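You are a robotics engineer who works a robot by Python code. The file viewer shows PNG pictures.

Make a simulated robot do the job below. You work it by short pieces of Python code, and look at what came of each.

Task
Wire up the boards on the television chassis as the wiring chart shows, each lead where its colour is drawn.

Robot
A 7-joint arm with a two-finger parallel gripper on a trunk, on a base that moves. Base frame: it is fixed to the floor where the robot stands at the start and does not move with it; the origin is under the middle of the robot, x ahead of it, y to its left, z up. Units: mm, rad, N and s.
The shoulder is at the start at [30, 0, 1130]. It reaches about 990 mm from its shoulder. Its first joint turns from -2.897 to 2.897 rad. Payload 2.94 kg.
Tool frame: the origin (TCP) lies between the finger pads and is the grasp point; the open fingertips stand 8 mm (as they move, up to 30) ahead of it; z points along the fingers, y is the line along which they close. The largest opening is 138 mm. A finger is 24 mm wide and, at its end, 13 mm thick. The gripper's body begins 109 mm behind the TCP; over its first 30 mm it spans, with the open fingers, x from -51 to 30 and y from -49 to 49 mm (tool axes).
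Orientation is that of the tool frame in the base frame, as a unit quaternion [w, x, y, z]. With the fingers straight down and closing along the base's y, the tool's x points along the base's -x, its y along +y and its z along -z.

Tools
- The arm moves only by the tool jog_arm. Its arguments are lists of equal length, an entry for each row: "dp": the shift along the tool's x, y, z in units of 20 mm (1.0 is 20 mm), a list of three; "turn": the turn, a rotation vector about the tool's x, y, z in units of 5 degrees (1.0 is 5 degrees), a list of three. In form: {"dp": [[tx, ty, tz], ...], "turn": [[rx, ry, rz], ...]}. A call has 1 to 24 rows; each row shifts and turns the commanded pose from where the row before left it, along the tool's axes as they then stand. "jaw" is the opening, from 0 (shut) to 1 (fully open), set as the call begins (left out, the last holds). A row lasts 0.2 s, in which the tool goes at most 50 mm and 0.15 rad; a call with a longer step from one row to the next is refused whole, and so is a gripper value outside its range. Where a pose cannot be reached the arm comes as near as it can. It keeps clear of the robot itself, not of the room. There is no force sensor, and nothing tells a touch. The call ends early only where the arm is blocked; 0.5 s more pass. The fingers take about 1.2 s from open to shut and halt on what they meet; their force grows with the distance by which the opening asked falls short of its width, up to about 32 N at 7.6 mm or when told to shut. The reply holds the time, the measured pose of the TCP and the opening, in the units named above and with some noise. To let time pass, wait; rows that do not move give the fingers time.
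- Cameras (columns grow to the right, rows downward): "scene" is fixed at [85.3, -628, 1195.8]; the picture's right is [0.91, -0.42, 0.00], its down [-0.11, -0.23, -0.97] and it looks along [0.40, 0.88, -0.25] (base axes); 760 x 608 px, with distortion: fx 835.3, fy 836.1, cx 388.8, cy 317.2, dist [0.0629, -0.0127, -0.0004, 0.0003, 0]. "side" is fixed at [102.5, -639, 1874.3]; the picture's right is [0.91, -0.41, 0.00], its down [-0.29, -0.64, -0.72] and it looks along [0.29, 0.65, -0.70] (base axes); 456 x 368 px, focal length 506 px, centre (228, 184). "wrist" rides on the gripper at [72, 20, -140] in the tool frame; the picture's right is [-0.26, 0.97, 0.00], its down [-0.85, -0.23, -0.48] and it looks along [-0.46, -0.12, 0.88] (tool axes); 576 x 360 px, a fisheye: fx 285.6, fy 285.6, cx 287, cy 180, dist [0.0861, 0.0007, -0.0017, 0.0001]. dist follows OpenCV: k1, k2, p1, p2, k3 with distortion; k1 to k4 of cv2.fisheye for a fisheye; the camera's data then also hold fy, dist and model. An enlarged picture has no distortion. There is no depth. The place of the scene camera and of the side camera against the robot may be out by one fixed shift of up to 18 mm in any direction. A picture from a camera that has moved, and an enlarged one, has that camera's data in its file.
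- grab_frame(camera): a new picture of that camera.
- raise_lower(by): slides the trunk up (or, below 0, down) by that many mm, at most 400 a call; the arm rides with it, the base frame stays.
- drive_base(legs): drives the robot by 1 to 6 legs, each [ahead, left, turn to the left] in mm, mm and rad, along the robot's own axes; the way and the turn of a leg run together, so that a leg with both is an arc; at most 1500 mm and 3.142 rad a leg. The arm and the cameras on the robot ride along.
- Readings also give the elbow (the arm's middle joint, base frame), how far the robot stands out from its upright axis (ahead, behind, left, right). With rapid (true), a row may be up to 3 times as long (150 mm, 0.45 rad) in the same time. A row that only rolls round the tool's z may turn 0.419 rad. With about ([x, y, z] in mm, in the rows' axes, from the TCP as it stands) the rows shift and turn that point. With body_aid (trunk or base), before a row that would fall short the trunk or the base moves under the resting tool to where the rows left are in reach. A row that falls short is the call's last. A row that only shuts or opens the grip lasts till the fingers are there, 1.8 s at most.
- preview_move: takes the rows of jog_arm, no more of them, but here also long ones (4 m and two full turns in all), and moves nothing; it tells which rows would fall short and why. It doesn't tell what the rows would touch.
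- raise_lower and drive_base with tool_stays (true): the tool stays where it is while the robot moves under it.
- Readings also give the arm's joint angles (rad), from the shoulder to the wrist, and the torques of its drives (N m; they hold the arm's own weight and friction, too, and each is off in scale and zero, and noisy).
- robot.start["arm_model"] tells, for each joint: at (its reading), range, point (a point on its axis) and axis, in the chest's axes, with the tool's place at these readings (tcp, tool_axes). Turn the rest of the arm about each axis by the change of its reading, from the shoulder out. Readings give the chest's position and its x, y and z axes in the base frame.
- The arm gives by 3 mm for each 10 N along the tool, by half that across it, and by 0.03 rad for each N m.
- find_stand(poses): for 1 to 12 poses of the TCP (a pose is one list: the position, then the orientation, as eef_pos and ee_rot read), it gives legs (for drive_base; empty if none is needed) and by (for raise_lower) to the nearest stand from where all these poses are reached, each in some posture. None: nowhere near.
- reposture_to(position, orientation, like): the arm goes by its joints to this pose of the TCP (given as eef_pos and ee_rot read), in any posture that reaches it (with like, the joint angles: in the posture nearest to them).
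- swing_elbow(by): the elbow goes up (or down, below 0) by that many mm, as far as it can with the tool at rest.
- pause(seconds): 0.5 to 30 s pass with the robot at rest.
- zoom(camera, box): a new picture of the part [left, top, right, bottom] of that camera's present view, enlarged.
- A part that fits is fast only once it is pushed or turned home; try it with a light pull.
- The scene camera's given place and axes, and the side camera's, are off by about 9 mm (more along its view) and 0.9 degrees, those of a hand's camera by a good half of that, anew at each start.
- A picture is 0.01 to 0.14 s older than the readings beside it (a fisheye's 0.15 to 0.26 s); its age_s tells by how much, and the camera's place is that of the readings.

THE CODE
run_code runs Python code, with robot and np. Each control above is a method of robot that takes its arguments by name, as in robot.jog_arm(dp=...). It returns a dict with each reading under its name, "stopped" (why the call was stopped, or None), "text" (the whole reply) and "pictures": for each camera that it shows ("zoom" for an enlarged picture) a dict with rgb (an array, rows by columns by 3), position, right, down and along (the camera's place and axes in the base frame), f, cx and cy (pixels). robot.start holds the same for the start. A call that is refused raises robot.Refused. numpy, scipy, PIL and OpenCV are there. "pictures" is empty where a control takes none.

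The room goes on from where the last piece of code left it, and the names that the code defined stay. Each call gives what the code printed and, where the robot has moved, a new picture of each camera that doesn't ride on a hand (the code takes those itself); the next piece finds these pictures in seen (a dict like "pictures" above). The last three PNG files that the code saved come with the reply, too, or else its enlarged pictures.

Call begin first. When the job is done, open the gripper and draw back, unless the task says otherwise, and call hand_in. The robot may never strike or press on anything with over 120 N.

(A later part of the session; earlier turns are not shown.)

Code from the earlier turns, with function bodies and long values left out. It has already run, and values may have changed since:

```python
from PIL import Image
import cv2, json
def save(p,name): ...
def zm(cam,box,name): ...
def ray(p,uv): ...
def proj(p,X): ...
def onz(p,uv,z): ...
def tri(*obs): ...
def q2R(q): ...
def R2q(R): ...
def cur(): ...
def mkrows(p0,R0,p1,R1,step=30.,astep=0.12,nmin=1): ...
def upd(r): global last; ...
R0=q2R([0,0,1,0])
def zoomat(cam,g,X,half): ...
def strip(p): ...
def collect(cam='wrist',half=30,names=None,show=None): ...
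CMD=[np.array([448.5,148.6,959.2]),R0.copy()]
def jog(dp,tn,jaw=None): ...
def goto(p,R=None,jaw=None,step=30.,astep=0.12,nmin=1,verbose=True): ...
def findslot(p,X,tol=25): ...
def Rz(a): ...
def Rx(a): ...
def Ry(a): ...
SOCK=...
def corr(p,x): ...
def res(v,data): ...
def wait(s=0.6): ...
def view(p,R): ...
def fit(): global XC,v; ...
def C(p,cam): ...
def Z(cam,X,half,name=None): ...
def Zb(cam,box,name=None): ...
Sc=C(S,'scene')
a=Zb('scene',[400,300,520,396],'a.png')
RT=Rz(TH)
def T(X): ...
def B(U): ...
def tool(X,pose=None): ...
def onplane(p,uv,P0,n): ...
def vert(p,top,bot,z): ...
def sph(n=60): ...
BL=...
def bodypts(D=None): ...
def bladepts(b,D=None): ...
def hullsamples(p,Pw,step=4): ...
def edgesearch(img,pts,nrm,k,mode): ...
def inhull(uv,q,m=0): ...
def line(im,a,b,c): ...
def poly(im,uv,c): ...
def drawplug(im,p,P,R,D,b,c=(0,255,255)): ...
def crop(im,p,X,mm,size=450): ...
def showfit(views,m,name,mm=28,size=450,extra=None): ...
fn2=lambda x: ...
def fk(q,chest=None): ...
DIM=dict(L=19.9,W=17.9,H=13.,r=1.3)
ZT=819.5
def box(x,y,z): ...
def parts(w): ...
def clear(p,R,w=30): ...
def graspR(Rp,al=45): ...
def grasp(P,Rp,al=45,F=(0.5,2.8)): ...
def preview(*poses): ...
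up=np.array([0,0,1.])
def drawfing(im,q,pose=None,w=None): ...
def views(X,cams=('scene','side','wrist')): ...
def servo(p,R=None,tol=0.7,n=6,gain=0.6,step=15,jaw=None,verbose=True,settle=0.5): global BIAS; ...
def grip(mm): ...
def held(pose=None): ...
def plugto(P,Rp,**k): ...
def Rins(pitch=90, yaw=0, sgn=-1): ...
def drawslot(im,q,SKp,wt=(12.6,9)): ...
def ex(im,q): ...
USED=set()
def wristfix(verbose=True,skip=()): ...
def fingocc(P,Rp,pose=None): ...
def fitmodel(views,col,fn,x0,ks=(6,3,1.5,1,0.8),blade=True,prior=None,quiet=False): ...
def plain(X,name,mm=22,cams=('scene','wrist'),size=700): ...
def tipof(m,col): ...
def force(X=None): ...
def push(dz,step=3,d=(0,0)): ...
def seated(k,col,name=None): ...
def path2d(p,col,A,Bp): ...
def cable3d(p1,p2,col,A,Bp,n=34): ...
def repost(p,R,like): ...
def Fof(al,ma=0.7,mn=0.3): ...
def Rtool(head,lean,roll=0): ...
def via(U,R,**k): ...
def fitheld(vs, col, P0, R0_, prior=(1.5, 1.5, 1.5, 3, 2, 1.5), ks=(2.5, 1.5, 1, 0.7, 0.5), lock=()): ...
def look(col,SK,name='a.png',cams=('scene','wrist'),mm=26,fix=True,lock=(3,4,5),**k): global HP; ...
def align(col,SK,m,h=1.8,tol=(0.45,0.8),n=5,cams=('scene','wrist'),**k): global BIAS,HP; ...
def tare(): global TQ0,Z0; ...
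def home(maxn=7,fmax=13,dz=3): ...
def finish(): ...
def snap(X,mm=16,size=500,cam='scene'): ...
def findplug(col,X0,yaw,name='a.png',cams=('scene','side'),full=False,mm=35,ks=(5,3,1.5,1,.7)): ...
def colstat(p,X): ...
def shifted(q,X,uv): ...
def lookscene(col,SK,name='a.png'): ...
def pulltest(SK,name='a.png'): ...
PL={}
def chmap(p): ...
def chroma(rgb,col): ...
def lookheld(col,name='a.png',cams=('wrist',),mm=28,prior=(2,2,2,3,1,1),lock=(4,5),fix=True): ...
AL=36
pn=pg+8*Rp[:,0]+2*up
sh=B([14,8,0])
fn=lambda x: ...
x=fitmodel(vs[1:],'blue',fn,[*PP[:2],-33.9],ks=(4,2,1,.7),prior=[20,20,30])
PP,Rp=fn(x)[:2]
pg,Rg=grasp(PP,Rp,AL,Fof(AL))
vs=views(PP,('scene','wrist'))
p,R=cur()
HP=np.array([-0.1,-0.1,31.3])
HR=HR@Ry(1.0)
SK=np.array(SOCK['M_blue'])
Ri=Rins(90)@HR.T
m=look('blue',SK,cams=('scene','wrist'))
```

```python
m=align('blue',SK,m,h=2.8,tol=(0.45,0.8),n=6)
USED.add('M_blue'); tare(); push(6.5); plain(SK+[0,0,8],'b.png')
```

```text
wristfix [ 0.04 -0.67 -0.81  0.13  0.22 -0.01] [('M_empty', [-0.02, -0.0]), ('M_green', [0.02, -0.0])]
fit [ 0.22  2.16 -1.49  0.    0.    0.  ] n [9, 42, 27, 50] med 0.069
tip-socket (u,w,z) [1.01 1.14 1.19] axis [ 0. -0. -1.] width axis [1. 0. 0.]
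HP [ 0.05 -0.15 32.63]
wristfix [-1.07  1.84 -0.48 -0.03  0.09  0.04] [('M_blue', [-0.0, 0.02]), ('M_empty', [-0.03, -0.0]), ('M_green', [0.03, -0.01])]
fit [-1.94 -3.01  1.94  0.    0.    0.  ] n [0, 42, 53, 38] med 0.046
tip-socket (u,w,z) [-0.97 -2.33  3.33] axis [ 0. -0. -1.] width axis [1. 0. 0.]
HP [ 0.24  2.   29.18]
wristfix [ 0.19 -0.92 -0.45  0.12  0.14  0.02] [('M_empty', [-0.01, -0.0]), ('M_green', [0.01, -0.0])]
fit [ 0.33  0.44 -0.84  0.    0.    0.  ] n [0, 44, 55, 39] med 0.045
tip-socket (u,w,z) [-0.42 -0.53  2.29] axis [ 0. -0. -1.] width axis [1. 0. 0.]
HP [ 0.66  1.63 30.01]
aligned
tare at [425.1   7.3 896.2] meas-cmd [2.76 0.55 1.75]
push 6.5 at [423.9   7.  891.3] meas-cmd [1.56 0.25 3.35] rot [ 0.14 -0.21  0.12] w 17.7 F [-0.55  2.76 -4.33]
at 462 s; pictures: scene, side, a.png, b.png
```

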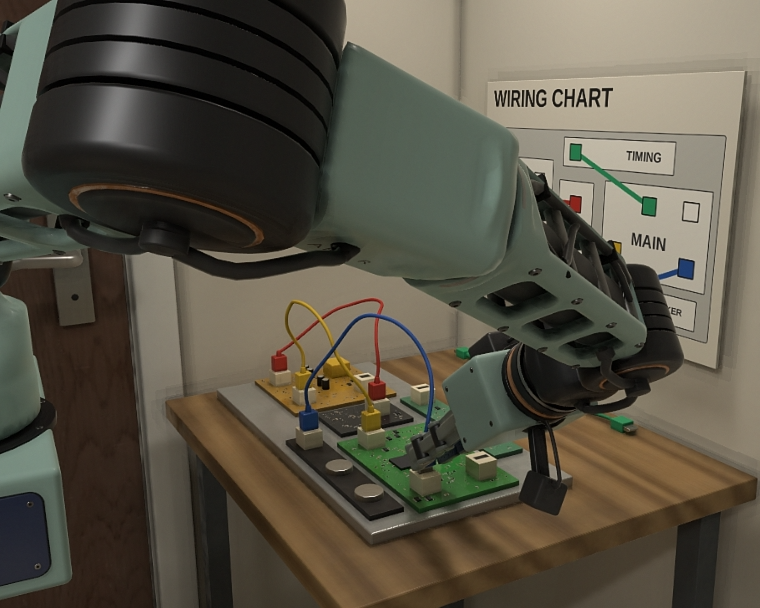

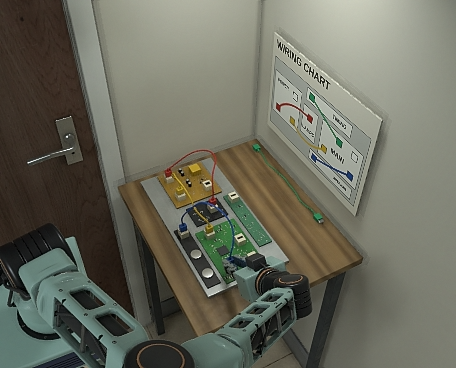

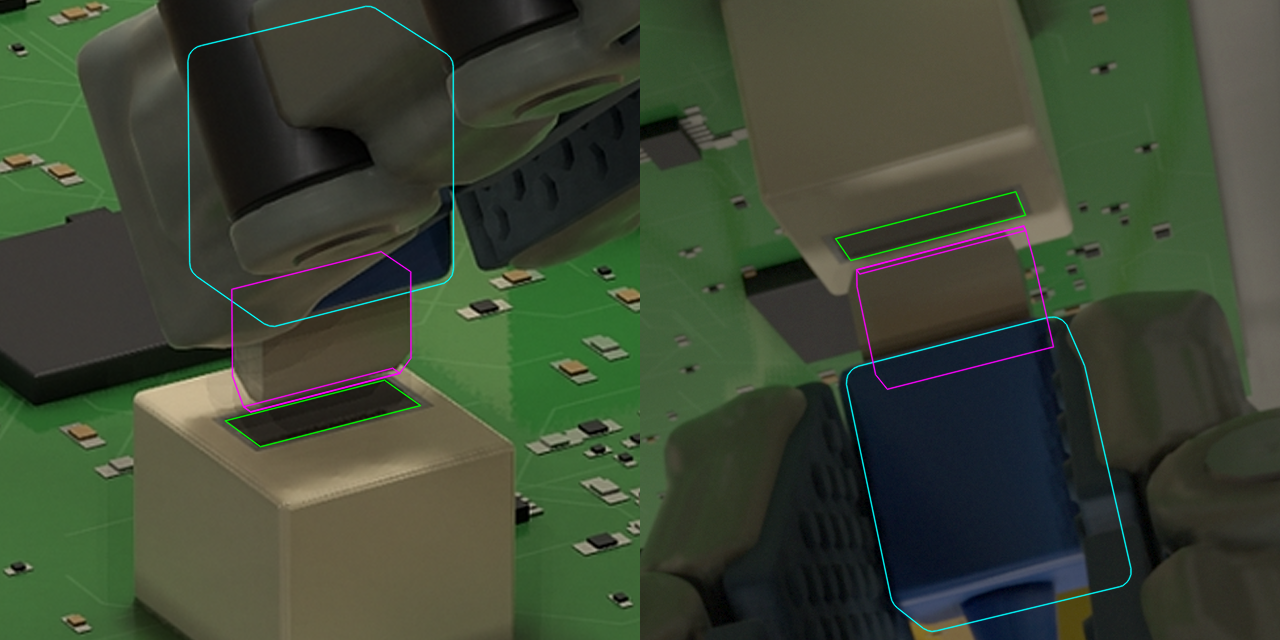

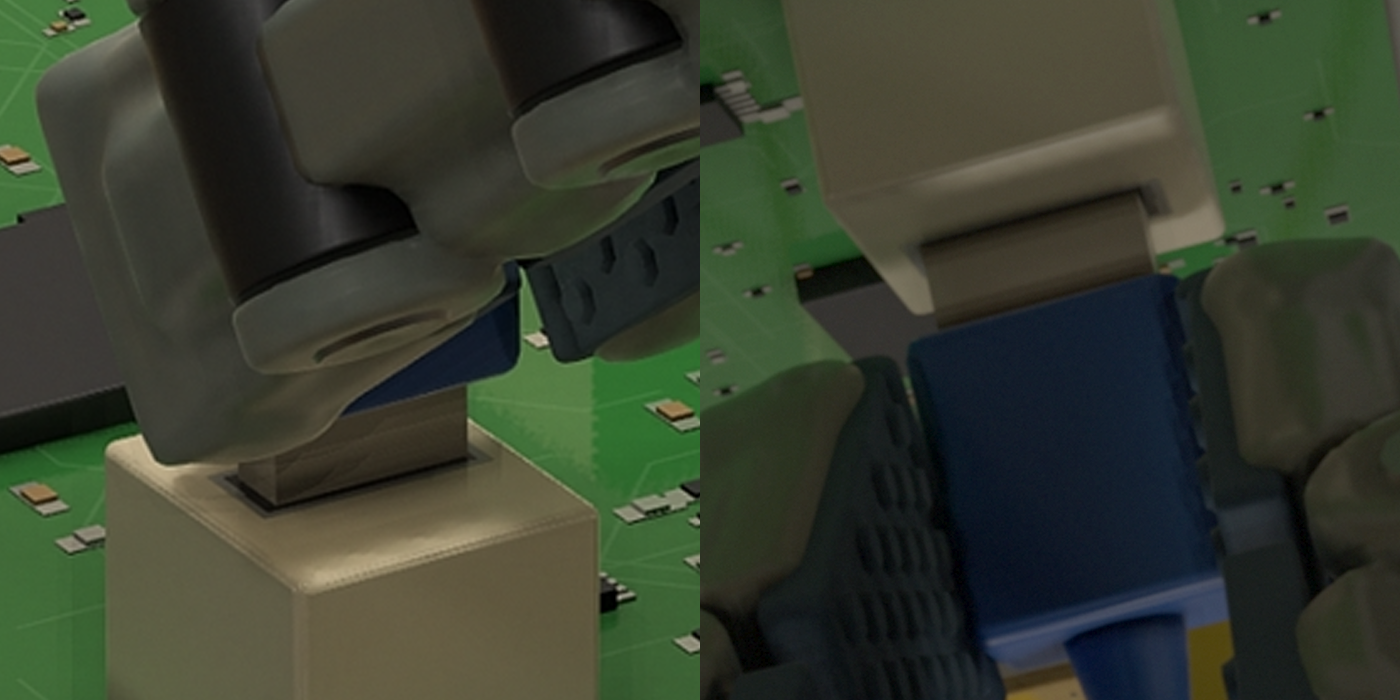

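```python
push(2,d=(-0.2,-0.6)); home(maxn=6,fmax=12,dz=2.5); plain(SK+[0,0,8],'b.png'); pulltest(SK)
```

```text
push 2 at [424.5   5.8 890.8] meas-cmd [ 2.32 -0.34  4.85] rot [ 0.21 -0.13  0.15] w 17.7 F [ 0.96  1.74 -5.98]
push 2.5 at [424.1   7.1 889.2] meas-cmd [1.92 0.96 5.75] rot [ 0.28 -0.2   0.11] w 17.7 F [ 1.    1.7  -7.61]
push 2.5 at [424.4   6.3 884.6] meas-cmd [2.22 0.16 3.65] rot [ 0.21 -0.28  0.08] w 17.7 F [-0.08  3.06 -7.54]
push 2.5 at [424.7   6.8 884.6] meas-cmd [2.52 0.66 6.15] rot [ 0.49 -0.05  0.19] w 17.7 F [ -0.24   3.46 -10.21]
push 2.5 at [424.6   6.8 884.5] meas-cmd [2.42 0.66 8.55] rot [ 0.6  -0.08  0.08] w 17.7 F [ -0.27   5.93 -14.5 ]
travel 11.700000000000045
push -8.550494706441668 at [424.8   7.4 885. ] meas-cmd [2.62 1.26 0.5 ] rot [-0.41  0.03 -0.03] w 17.7 F [0.16 4.23 1.38]
push -2.2 at [425.4   7.4 884.3] meas-cmd [ 3.22  1.26 -2.4 ] rot [-0.74  0.05  0.26] w 17.7 F [0.1  4.24 5.18]
push 6.5 at [425.3   6.9 884. ] meas-cmd [3.12 0.76 3.8 ] rot [0.02 0.04 0.15] w 17.7 F [ 0.55  4.83 -6.36]
push -4 at [425.4   7.2 884.2] meas-cmd [3.22 1.06 0.  ] rot [-0.52  0.06  0.08] w 17.7 F [0.37 4.09 1.33]
at 473 s; pictures: scene, side, b.png, a.png
```

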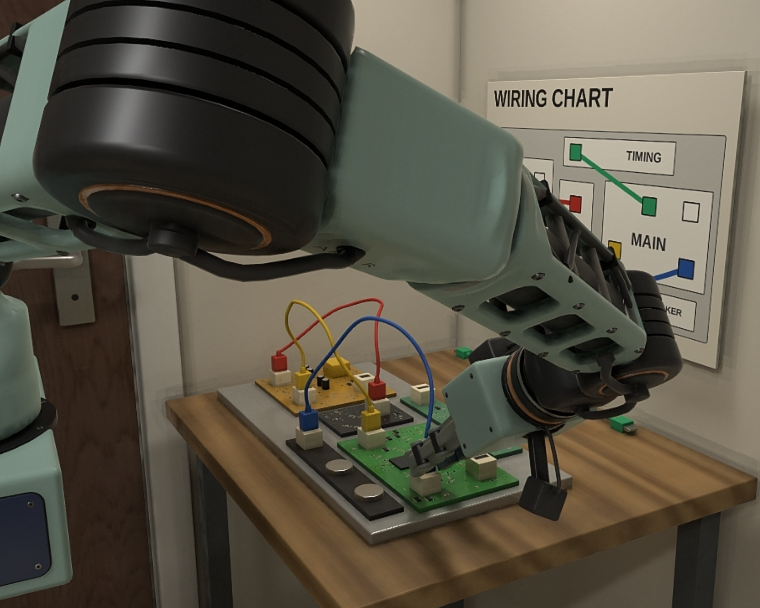

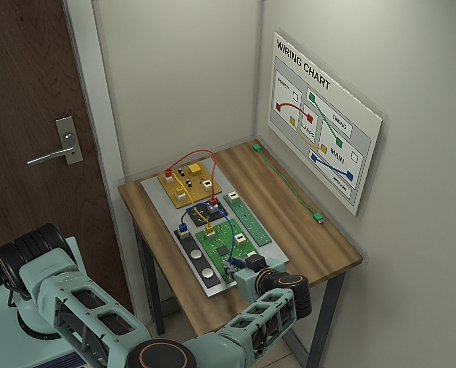

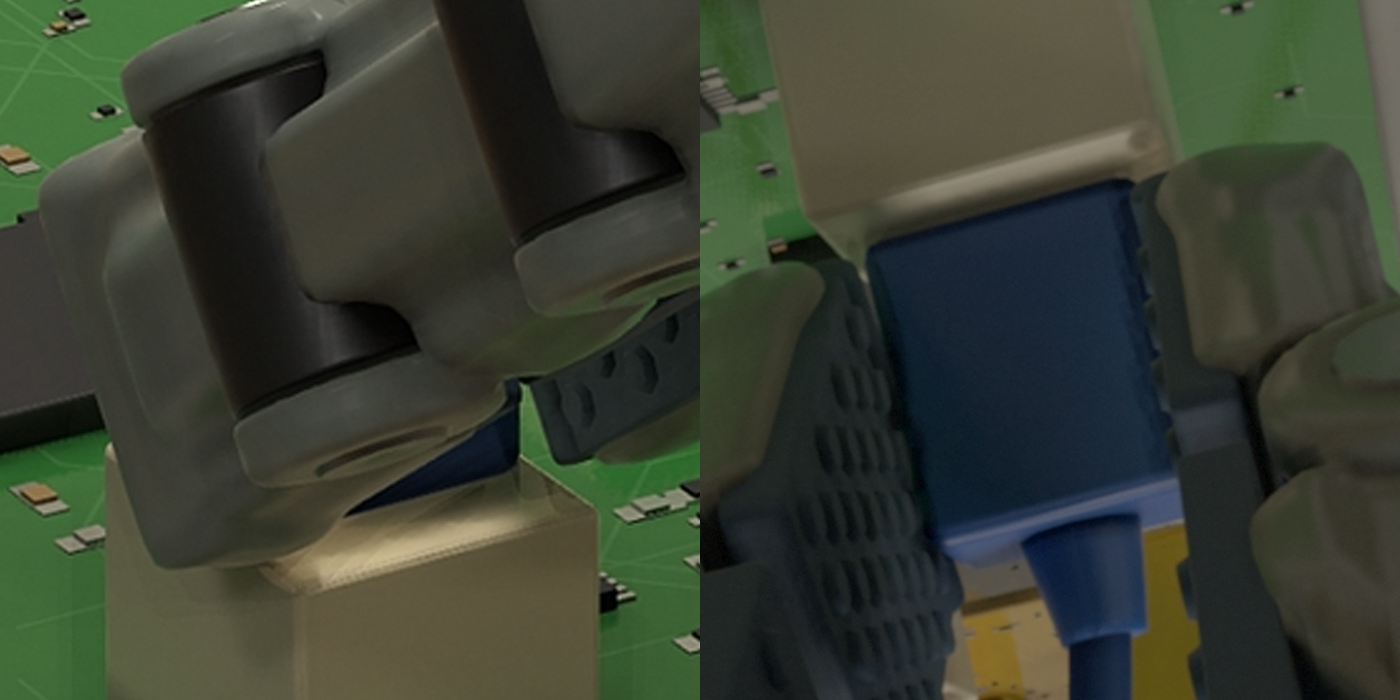

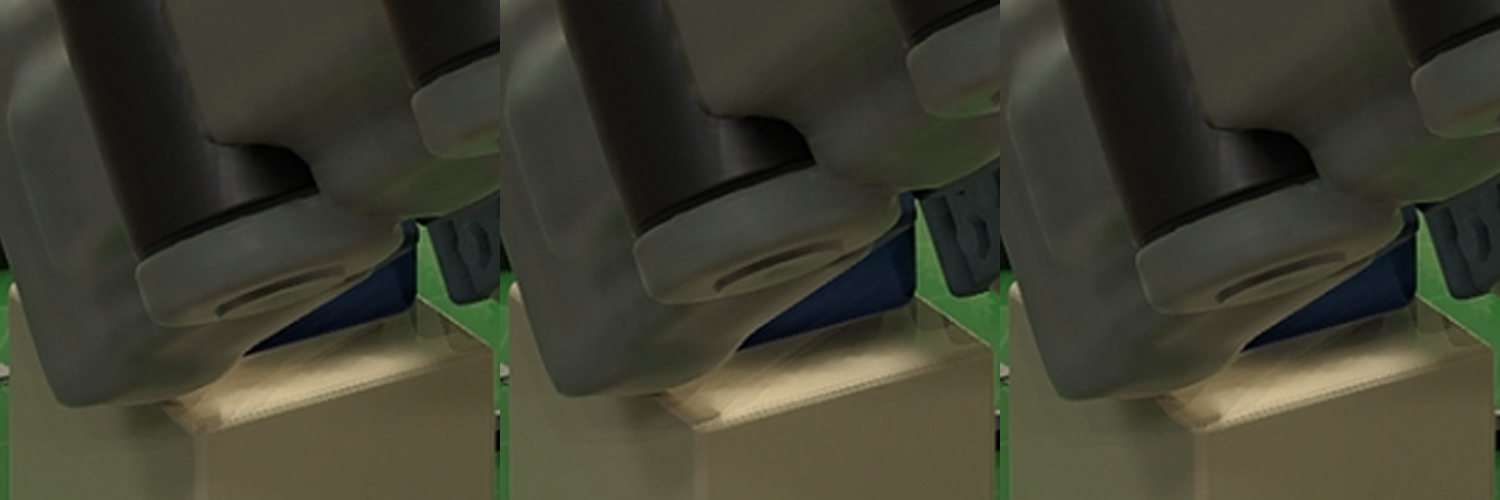

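```python
grip(26); goto(CMD[0]-CMD[1][:,2]*40+[0,0,8],step=12); goto(B([480,-70,1020]),Rtool(90,15,180)); goto(B([560,60,1080]),RT@R0); goto(B([640,200,1020]),RT@R0); wait(1)
seated('M_blue','blue')
xw=wristfix()
g=corr(C(robot.grab_frame(camera='wrist')['pictures']['wrist'],'wrist'),xw); g['cam']='wrist'
Image.fromarray(cv2.resize((255*(g['rgb']/255.)**0.7).astype(np.uint8),None,fx=2,fy=2,interpolation=cv2.INTER_CUBIC)).save('a.png')
w1=Zb('wrist',[330,130,560,360],'b.png'); w1=corr(w1,xw)
c1=Zb('scene',[680,320,760,384],'c.png')
```

```text
grip 26.0 [426.2   9.4 884.9]
at [426.6 -23.1 917.9] err [2.22 2.63 1.63] rot err deg [-0.05 -0.11  0.26] w 26.0 t 475.4 q [ 1.37  1.3   1.22  1.87 -0.36  1.07 -1.73]
at [ 486.4  -38.2 1023.7] err [ 2.72 -1.39  3.7 ] rot err deg [-0.21 -0.03 -0.03] w 26.0 t 477.1 q [ 1.11  0.73  1.26  1.78 -0.48  1.14 -1.37]
at [ 556.6  100.5 1079.6] err [ 2.05  2.12 -0.4 ] rot err deg [ 0.   -0.11 -0.05] w 26.0 t 480.3 q [ 0.31  0.57  0.74  1.44 -0.39  1.29  0.4 ]
at [ 624.8  244.4 1021.6] err [0.08 0.84 1.6 ] rot err deg [0.   0.   0.18] w 26.0 t 482.0 q [-0.1   0.94  0.66  0.94 -0.52  1.41  0.56]
fit [-0.1   0.72  0.15] n [94, 43] med 0.155
wristfix [ 1.28  0.23 -0.28 -0.05 -0.09  0.14] [('M_empty', [-0.01, 0.0]), ('M_green', [0.02, -0.0])]
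at 483 s; pictures: scene, side, a.png, b.png, c.png
```

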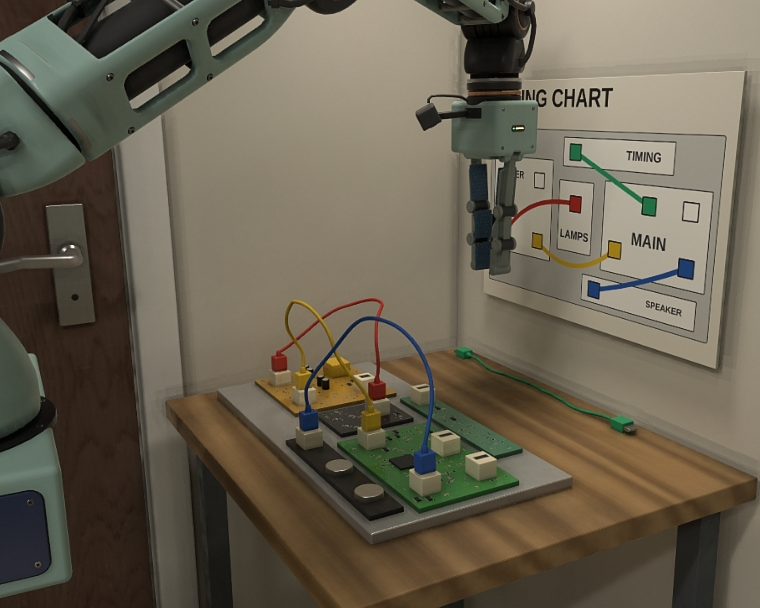

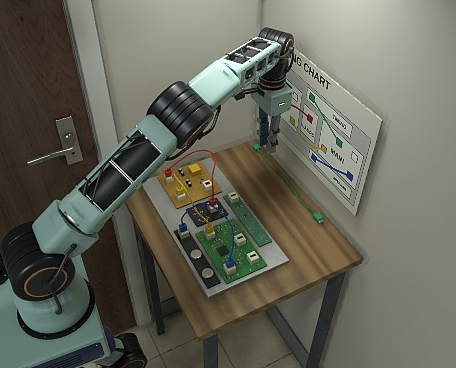

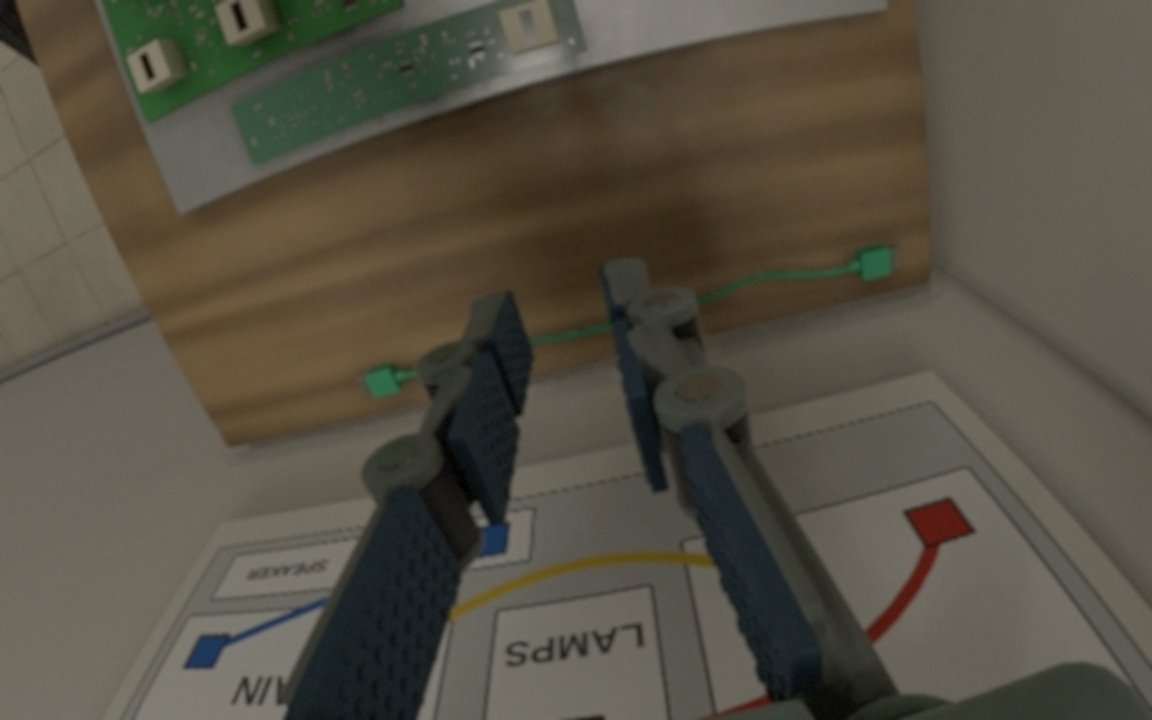

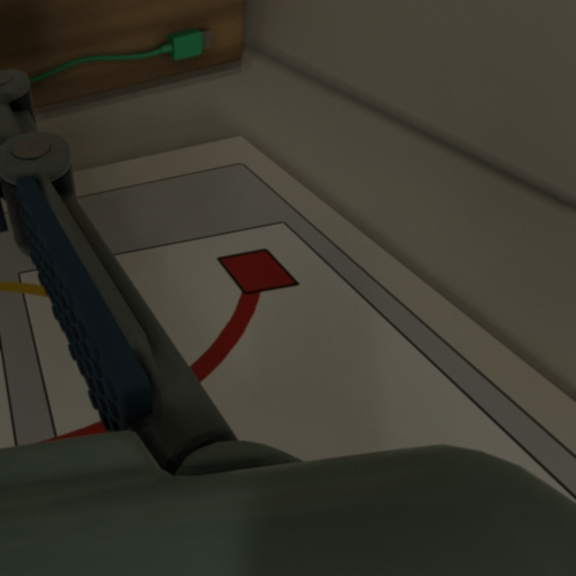

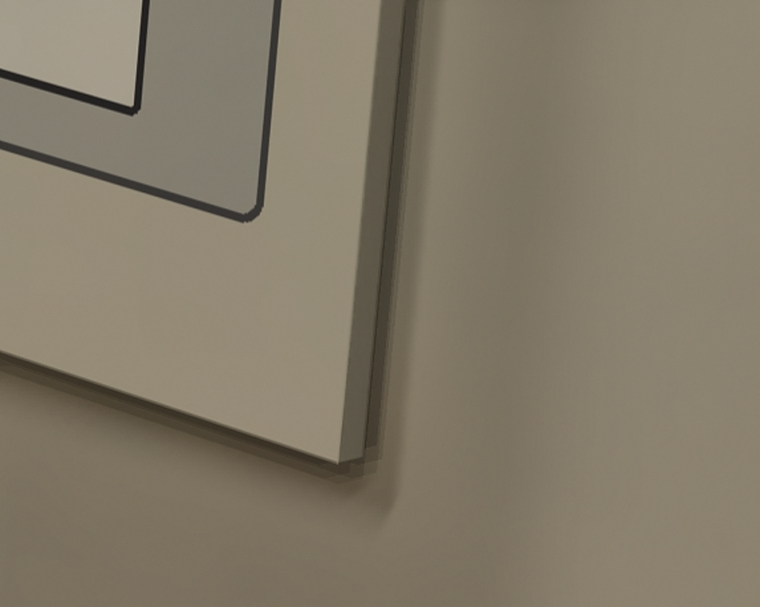

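```python
print('chart BL',T(tri((Sc,(484.5,293)),(w1,(241,137)))[0]),tri((Sc,(484.5,293)),(w1,(241,137)))[1])
print('red sq',T(tri((Sc,(505,233.5)),(w1,(258,271)))[0]))
Xc=tri((c1,(338,463)),(g,(110,262)))[0]; print('chart BR',T(Xc)); print('chart back',T(onplane(c1,(364,457),Xc,RT[:,1])))
print('table corner',T(onz(w1,(242,61),ZT)),T(onz(g,(114,222),ZT)))
d1=T(ray(a,(362,100))[0]); o1=T(a['position'])
for uv in((400,119),(540,195)):
    d2=T(ray(w1,uv)[0]); o2=T(w1['position']); t=np.linalg.solve(np.c_[d1[:2],-d2[:2]],(o2-o1)[:2]); print('room corner',o2+t[1]*d2)
PP,Rp=PL['gf']
def clear2(p,R,w):
    o={}
    for k,P in parts(w).items():
        U=T(P@R.T+p); o[k]=(round(float(U[:,0].max()),1),round(float(U[:,2].min()-ZT),1))
    o['drum']=round(float(T(p+R@[0,0,-272])[0]+65),1); return o
for dl,sl,al in((15,0,45),(20,0,45),(25,0,45),(15,6,45),(20,6,45),(20,0,50),(25,0,50)):
    Rq=Rp@Rz(-dl)@Rx(-sl); pg,Rg=grasp(PP,Rq,al,Fof(al)); print(dl,sl,al,clear2(pg,Rg,28))
```

```text
chart BL [750.04 368.76 917.54] [0.3, 0.3]
red sq [ 748.31  319.15 1013.65]
chart BR [747.06 -53.77 920.26]
chart back [[750.46 -53.77 919.73]]
table corner [[751.72 427.44 819.5 ]] [[ 746.96 -109.64  819.5 ]]
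room corner [767.54 467.57 909.96]
room corner [750.75 442.28 999.57]
15 0 45 {'tip': (752.1, 0.2), 'kn': (755.1, 18.6), 'body': (745.1, 70.9), 'cam': (750.1, 151.5), 'wrist': (724.9, 139.5), 'drum': 721.8}
20 0 45 {'tip': (752.0, 0.2), 'kn': (753.2, 18.6), 'body': (737.4, 70.9), 'cam': (745.7, 151.5), 'wrist': (712.9, 139.5), 'drum': 704.4}
25 0 45 {'tip': (751.7, 0.2), 'kn': (751.1, 18.6), 'body': (729.5, 70.9), 'cam': (741.1, 151.5), 'wrist': (701.0, 139.5), 'drum': 687.6}
15 6 45 {'tip': (750.8, -2.8), 'kn': (751.6, 14.5), 'body': (732.7, 65.4), 'cam': (732.4, 150.7), 'wrist': (705.1, 134.1), 'drum': 700.3}
20 6 45 {'tip': (750.8, -2.8), 'kn': (749.8, 14.5), 'body': (725.4, 65.4), 'cam': (728.5, 150.7), 'wrist': (693.7, 134.1), 'drum': 683.6}
20 0 50 {'tip': (752.0, 0.2), 'kn': (752.5, 16.6), 'body': (733.8, 59.7), 'cam': (740.2, 145.7), 'wrist': (706.9, 122.8), 'drum': 697.9}
25 0 50 {'tip': (751.7, 0.2), 'kn': (750.2, 16.6), 'body': (725.2, 59.7), 'cam': (734.5, 145.7), 'wrist': (693.7, 122.8), 'drum': 679.7}
at 483 s; pictures: none, as the robot has not moved
```

```python
def clear(p,R,w=30):
    o={}
    for k,P in parts(w).items():
        U=T(P@R.T+p); o[k]=(round(min(np.where(U[:,2]>905,747,751)-U[:,0])),round(442-U[:,1].max()),round(U[:,2].min()-ZT))
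    U=T(p+R@[0,0,-272]); o['drum']=(round(747-U[0]-65),round(442-U[1]-65),round(U[2]-65-ZT)); return o
Rh=Rtool(0,35,180)
def hookp(u,w,h): # pose that puts the lower tip corner at (u,w), h above the table
    return B([u,w,ZT+h])-Rh@[12.5,0,30]
print(clear(hookp(726,82,0),Rh,5))
preview((hookp(700,82,100),Rh),(hookp(726,82,0),Rh),(hookp(650,70,0),Rh))
goto(B([640,120,1040]),RT@R0,jaw=5/138); goto(hookp(710,82,110),Rh); goto(hookp(720,82,40),Rh); BIAS=cur()[0]-CMD[0]; servo(hookp(726,82,15),Rh,tol=1,n=3,step=8)
X=B([722,75,830]); vs=views(X)
showfit(vs,(*PL['gn'],DIM,BL['green']),'a.png',mm=50,size=520,extra=drawfing)
```

```text
{'tip': (5, 342, 0), 'kn': (19, 332, 22), 'body': (49, 311, 104), 'cam': (139, 318, 76), 'wrist': (106, 315, 170), 'drum': (119, 295, 190)}
every row is in reach
at [ 631.2  164.6 1041.1] err [0.97 0.86 1.1 ] rot err deg [ 0.24 -0.22  0.18] w 4.0 t 484.0 q [ 0.07  0.85  0.69  1.05 -0.51  1.39  0.46]
at [698.6 134.5 962.8] err [2.87 4.33 1.56] rot err deg [ 0.25 -0.05  0.22] w 4.0 t 485.7 q [ 0.01  0.68  0.34  1.66 -0.94  0.34  0.94]
at [708.3 133.8 890.9] err [ 2.6   2.94 -0.34] rot err deg [ 0.07 -0.05  0.04] w 4.0 t 486.8 q [-0.11  0.8   0.16  1.63 -1.08  0.21  1.13]
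servo 2 at [711.7 131.2 866.2] err [ 0.01 -0.07 -0.04] rot [ 0.07 -0.05  0.04] bias [1.23 1.7  1.07] w 4.0 tq [  0.45 -13.54   0.27  -8.34  -0.25  -0.36   0.13]
at 490 s; pictures: scene, side, a.png
```

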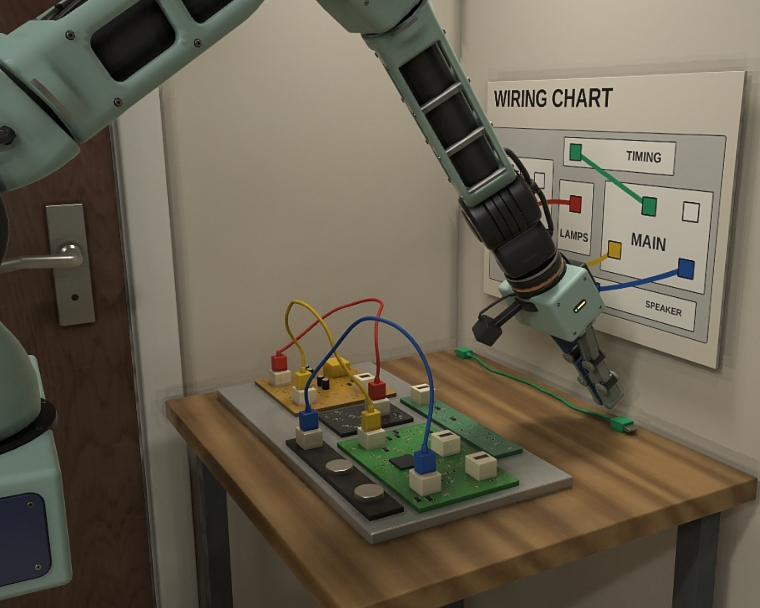

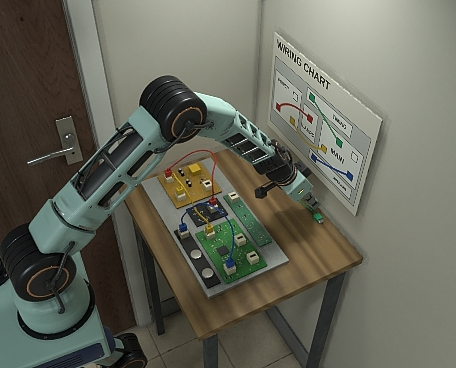

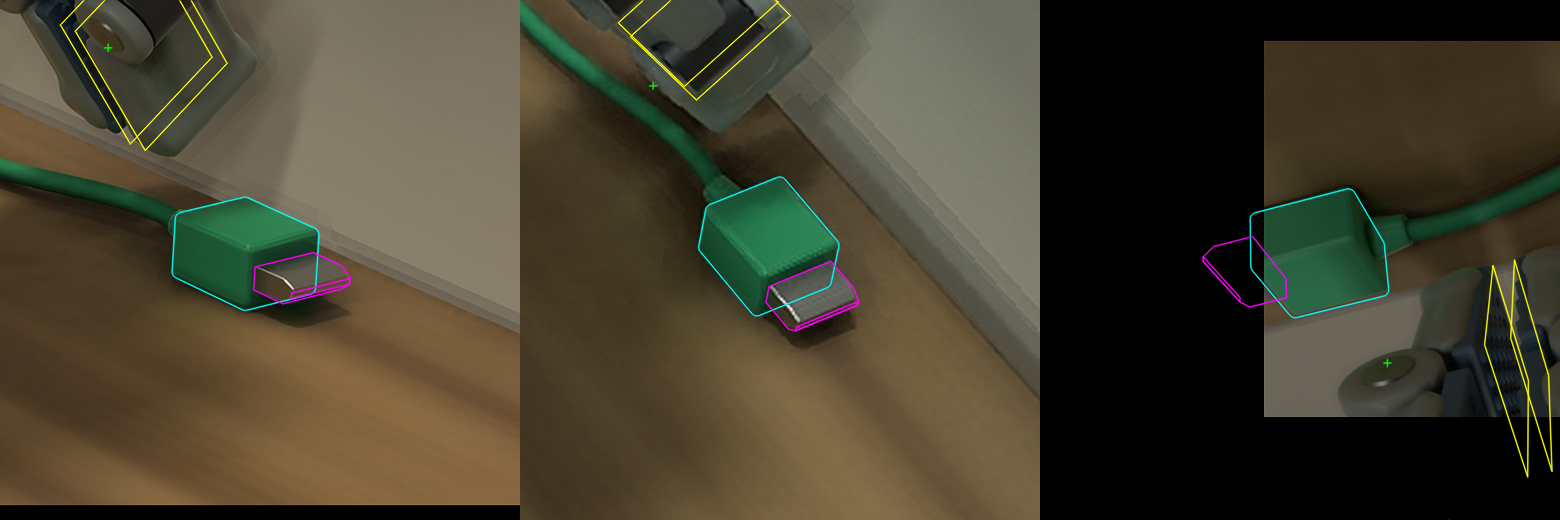

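```python
tare()
goto(hookp(726,82,6)-BIAS,Rh,step=4); goto(hookp(725.5,82,-0.3)-BIAS,Rh,step=3); wait(); print(force())
vs=views(X); showfit(vs,(*PL['gn'],DIM,BL['green']),'a.png',mm=50,size=520,extra=drawfing)
goto(hookp(690,76,-0.3)-BIAS,Rh,step=4); wait(); print(force())
X=B([700,70,830]); vs=views(X); showfit(vs,(*PL['gn'],DIM,BL['green']),'b.png',mm=55,size=520,extra=drawfing)
```

```text
tare at [711.7 131.2 866.2] meas-cmd [1.26 1.6  1.  ]
at [711.6 131.5 858.5] err [1.14 1.93 2.32] rot err deg [ 0.07 -0.05  0.04] w 4.0 t 492.1 q [-0.19  0.87  0.04  1.61 -1.11  0.13  1.21]
at [711.4 130.3 852.9] err [1.44 0.76 3.02] rot err deg [ 0.21 -0.05 -0.03] w 3.5 t 492.9 q [-0.21  0.88  0.01  1.61 -1.11  0.1   1.23]
[-2.09 -0.78 -0.67]
at [677.9 123.5 852.3] err [2.94 2.39 2.42] rot err deg [ 0.15 -0.16  0.18] w 3.8 t 496.0 q [-0.41  0.84 -0.26  1.75 -1.06 -0.07  1.31]
[-3.46 -0.9  -1.37]
at 497 s; pictures: scene, side, a.png, b.png
```

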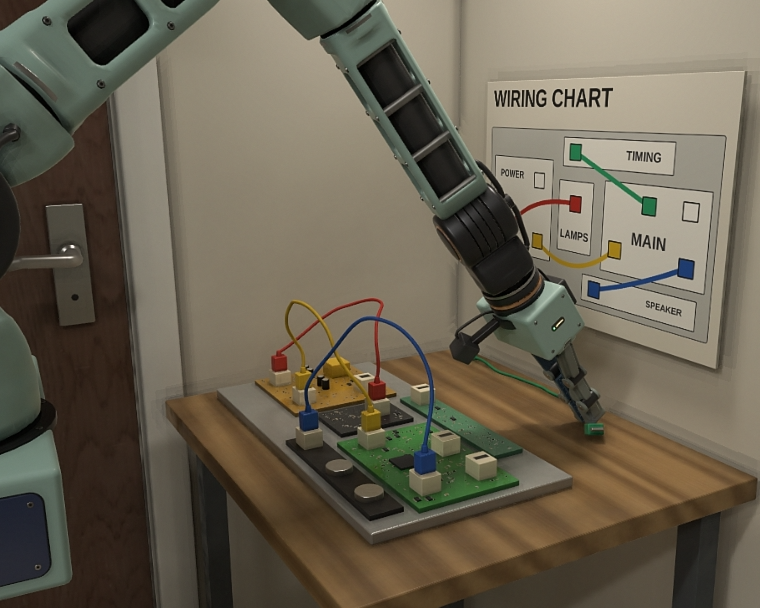

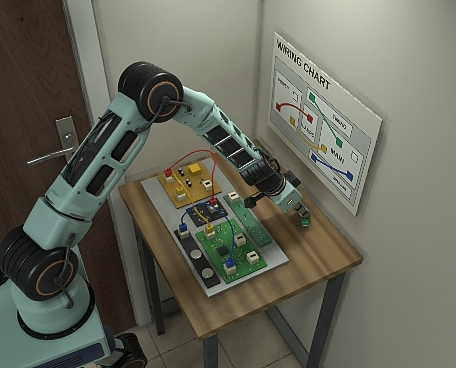

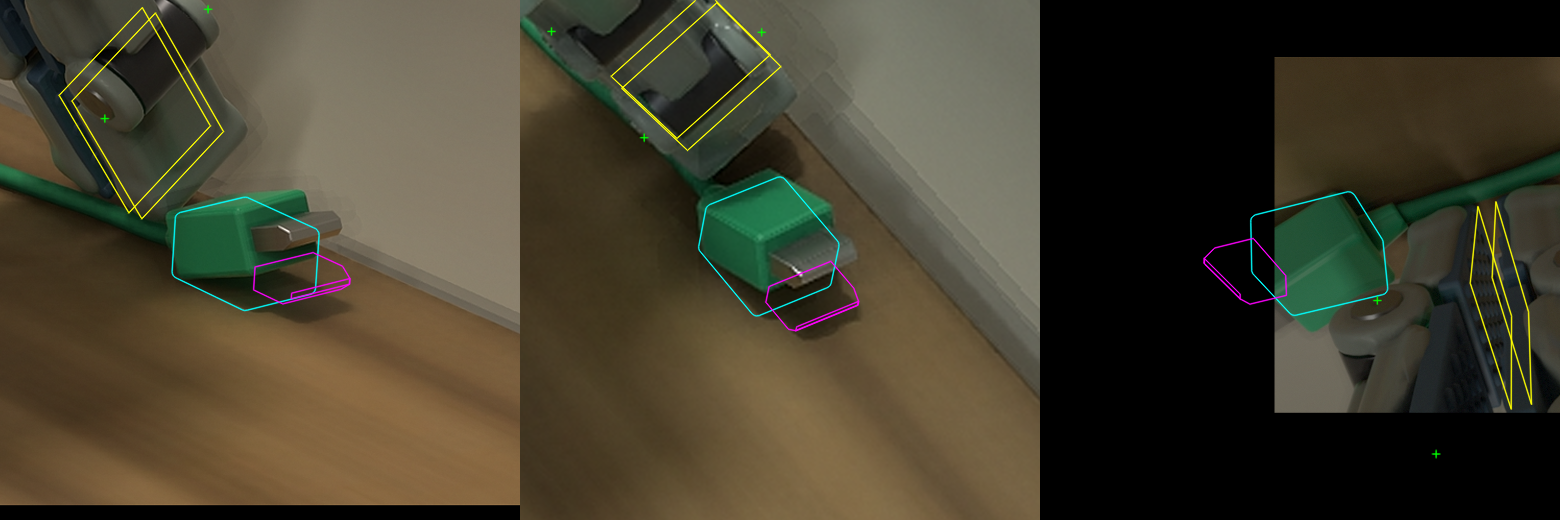

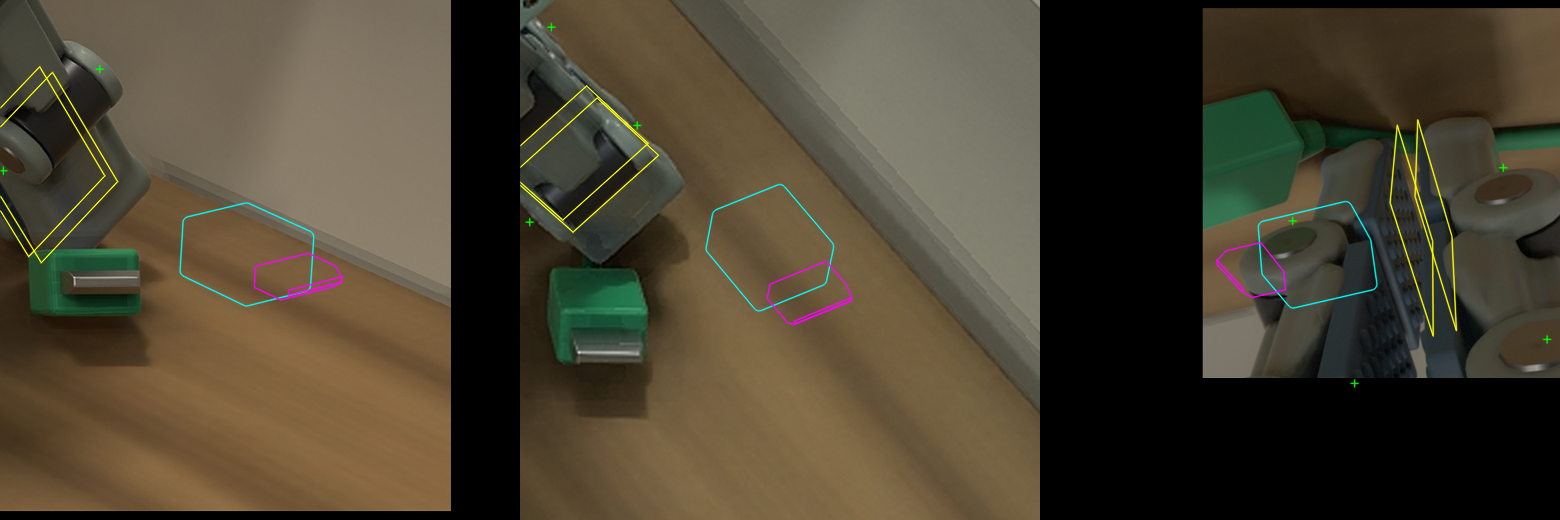

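```python
goto(hookp(675,70,-0.5)-BIAS,Rh,step=4); goto(hookp(680,70,25)-BIAS,Rh,step=6); goto(hookp(680,200,170),Rh); wait()
sA=Zb('scene',[400,280,720,536],'b.png'); sB=Zb('side',[200,120,380,264],'c.png')
```

```text
at [662.3 116.1 853.6] err [1.89 2.01 3.92] rot err deg [ 0.04 -0.16  0.15] w 3.8 t 497.9 q [-0.51  0.83 -0.38  1.82 -1.02 -0.15  1.32]
at [667.6 116.4 876.5] err [2.2  1.96 1.32] rot err deg [0.06 0.05 0.04] w 3.8 t 499.3 q [-0.37  0.76 -0.2   1.8  -1.12 -0.03  1.33]
at [ 657.3  247.6 1023.5] err [-0.38  1.77  2.26] rot err deg [0.03 0.05 0.15] w 3.8 t 501.2 q [-0.2   0.59  0.37  1.61 -0.88  0.55  1.05]
at 502 s; pictures: scene, side, b.png, c.png
```

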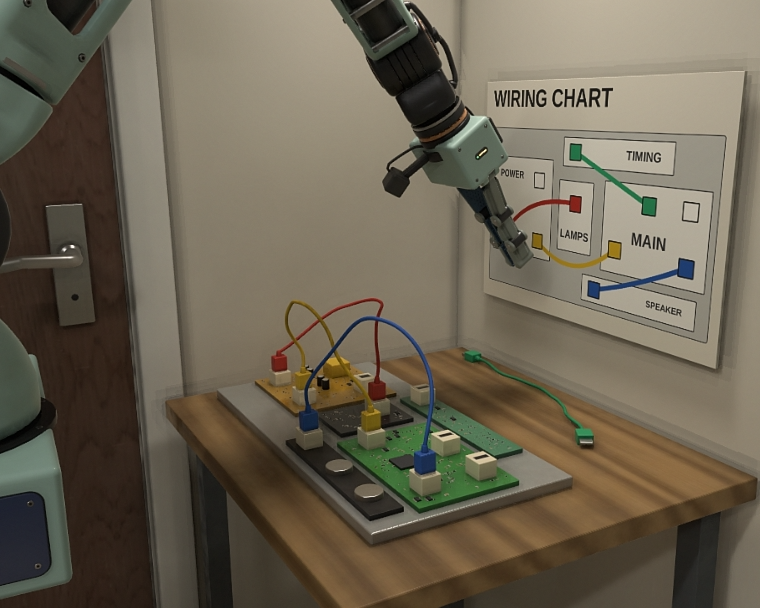

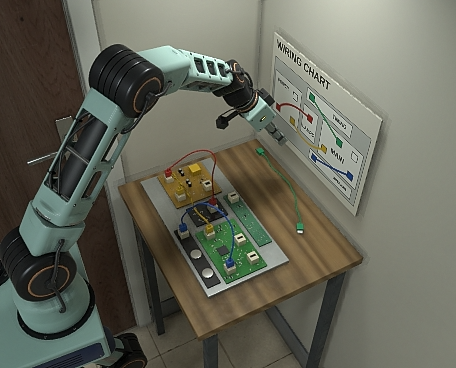

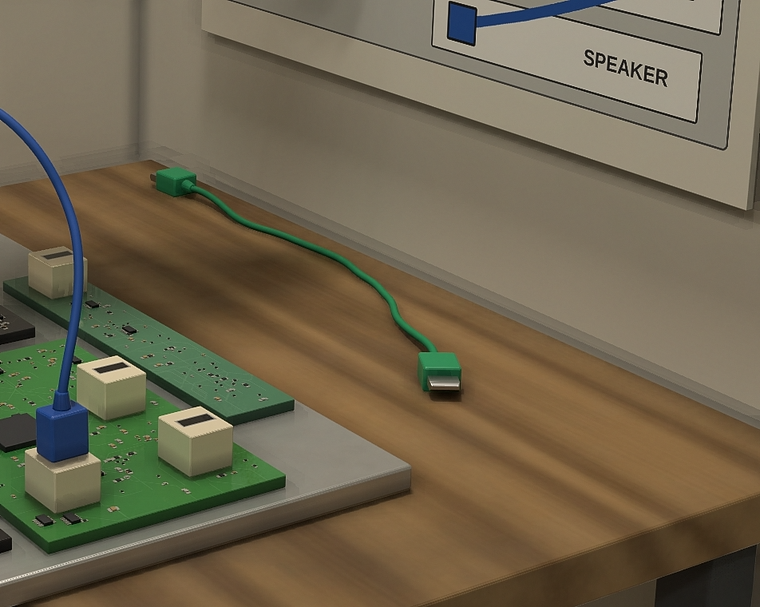

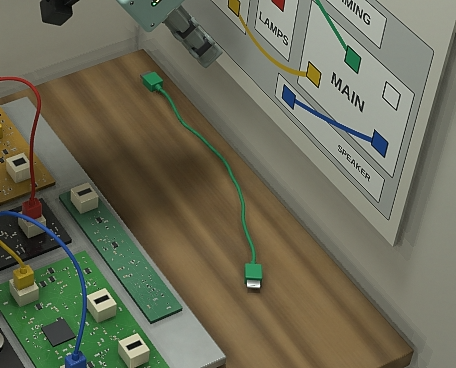

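```python
PL['gn']=findplug('green',onz(sA,(438,372),826)[0],-115,None); PL['gf']=findplug('green',onz(sA,(176,182),826)[0],92,'b.png')
cg=cable3d(sA,sB,'green',PL['gn'][0]-18*PL['gn'][1][:,0],PL['gf'][0]-18*PL['gf'][1][:,0],n=24); print(T(cg).round(0))
```

```text
fit [ 654.61   87.9   825.8  -122.  ] n [60, 33] med 0.094
table frame [659.11  42.66 825.8 ] yaw -125.94380319807262
fit [696.6  406.19 825.91  92.77] n [74, 38] med 0.139
table frame [722.9  357.3  825.91] yaw 88.82277729402499
len 290.95629480008074
[[671.  60. 826.]
 [677.  70. 825.]
 [682.  82. 824.]
 [686.  94. 823.]
 [691. 106. 822.]
 [696. 117. 822.]
 [703. 128. 821.]
 [710. 139. 822.]
 [714. 150. 822.]
 [718. 162. 822.]
 [721. 175. 822.]
 [724. 187. 822.]
 [727. 199. 822.]
 [727. 212. 822.]
 [726. 225. 822.]
 [725. 237. 822.]
 [724. 250. 822.]
 [723. 262. 822.]
 [721. 275. 821.]
 [720. 287. 822.]
 [722. 300. 823.]
 [724. 312. 824.]
 [725. 325. 826.]
 [723. 337. 826.]]
at 502 s; pictures: b.png
```

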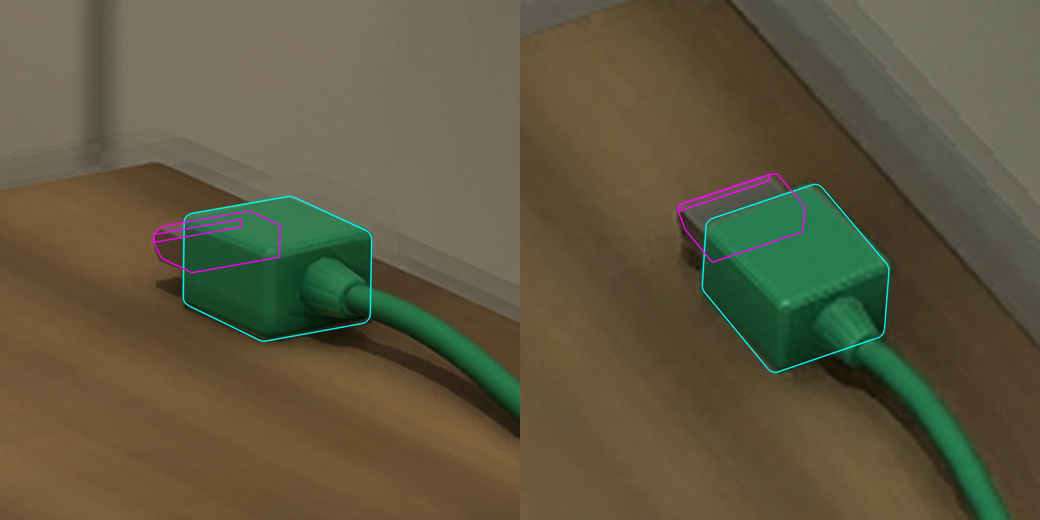

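```python
print(clear(hookp(727.5,287,0),Rh,5))
preview((hookp(715,287,100),Rh),(hookp(727,287,0),Rh),(hookp(640,287,0),Rh))
goto(hookp(712,287,100),Rh); goto(hookp(720,287,40),Rh); BIAS=cur()[0]-CMD[0]; servo(hookp(726.5,287,12),Rh,tol=1,n=3,step=8); tare()
goto(hookp(727,287,4)-BIAS,Rh,step=4); goto(hookp(726.5,287,-1.2)-BIAS,Rh,step=3); wait(); print(force())
X=B([722,295,830]); vs=views(X); showfit(vs,(X,PL['gf'][1],DIM,BL['green']),None)
plain(X,'a.png',mm=45,cams=('scene','wrist'),size=520)
goto(hookp(685,287,-1.2)-BIAS,Rh,step=4); wait(); print(force())
Zb('scene',[400,300,620,476],'b.png'); g=robot.grab_frame(camera='wrist')['pictures']['wrist']; save(g,'c.png')
```

```text
{'tip': (3, 137, 0), 'kn': (18, 126, 22), 'body': (47, 106, 104), 'cam': (138, 113, 76), 'wrist': (104, 110, 170), 'drum': (117, 90, 190)}
every row is in reach
at [685.5 336.9 953.1] err [1.88 2.08 1.86] rot err deg [-0.01  0.05 -0.1 ] w 3.8 t 503.0 q [-0.4   0.85  0.28  1.35 -0.95  0.59  1.18]
at [694.9 335.6 889.9] err [ 3.3   0.23 -1.34] rot err deg [0.14 0.06 0.19] w 3.8 t 504.0 q [-0.43  0.96  0.23  1.31 -1.03  0.52  1.27]
servo 3 at [697.9 334.6 865.6] err [-0.18 -1.22  2.36] rot [ 0.03 -0.06  0.15] bias [1.48 1.91 1.42] w 3.8 tq [  0.06 -15.07   1.    -9.4   -0.51  -0.26   0.06]
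tare at [697.8 334.7 865.6] meas-cmd [1.22 1.25 2.84]
at [697.1 336.8 855.9] err [-0.    2.86  2.07] rot err deg [ 0.21 -0.05 -0.03] w 3.8 t 510.0 q [-0.45  1.03  0.19  1.29 -1.05  0.47  1.32]
at [696.6 334.7 852.2] err [-0.    0.79  3.57] rot err deg [ 0.25 -0.05  0.22] w 3.8 t 510.6 q [-0.46  1.03  0.18  1.29 -1.06  0.46  1.33]
[-0.8  -0.81 -1.83]
at [655.7 331.2 851.2] err [0.5  0.15 2.57] rot err deg [ 0.18 -0.3   0.08] w 4.0 t 513.8 q [-0.54  0.95  0.09  1.47 -1.16  0.39  1.53]
[-3.51 -1.1  -2.73]
at 514 s; pictures: scene, side, a.png, b.png, c.png
```

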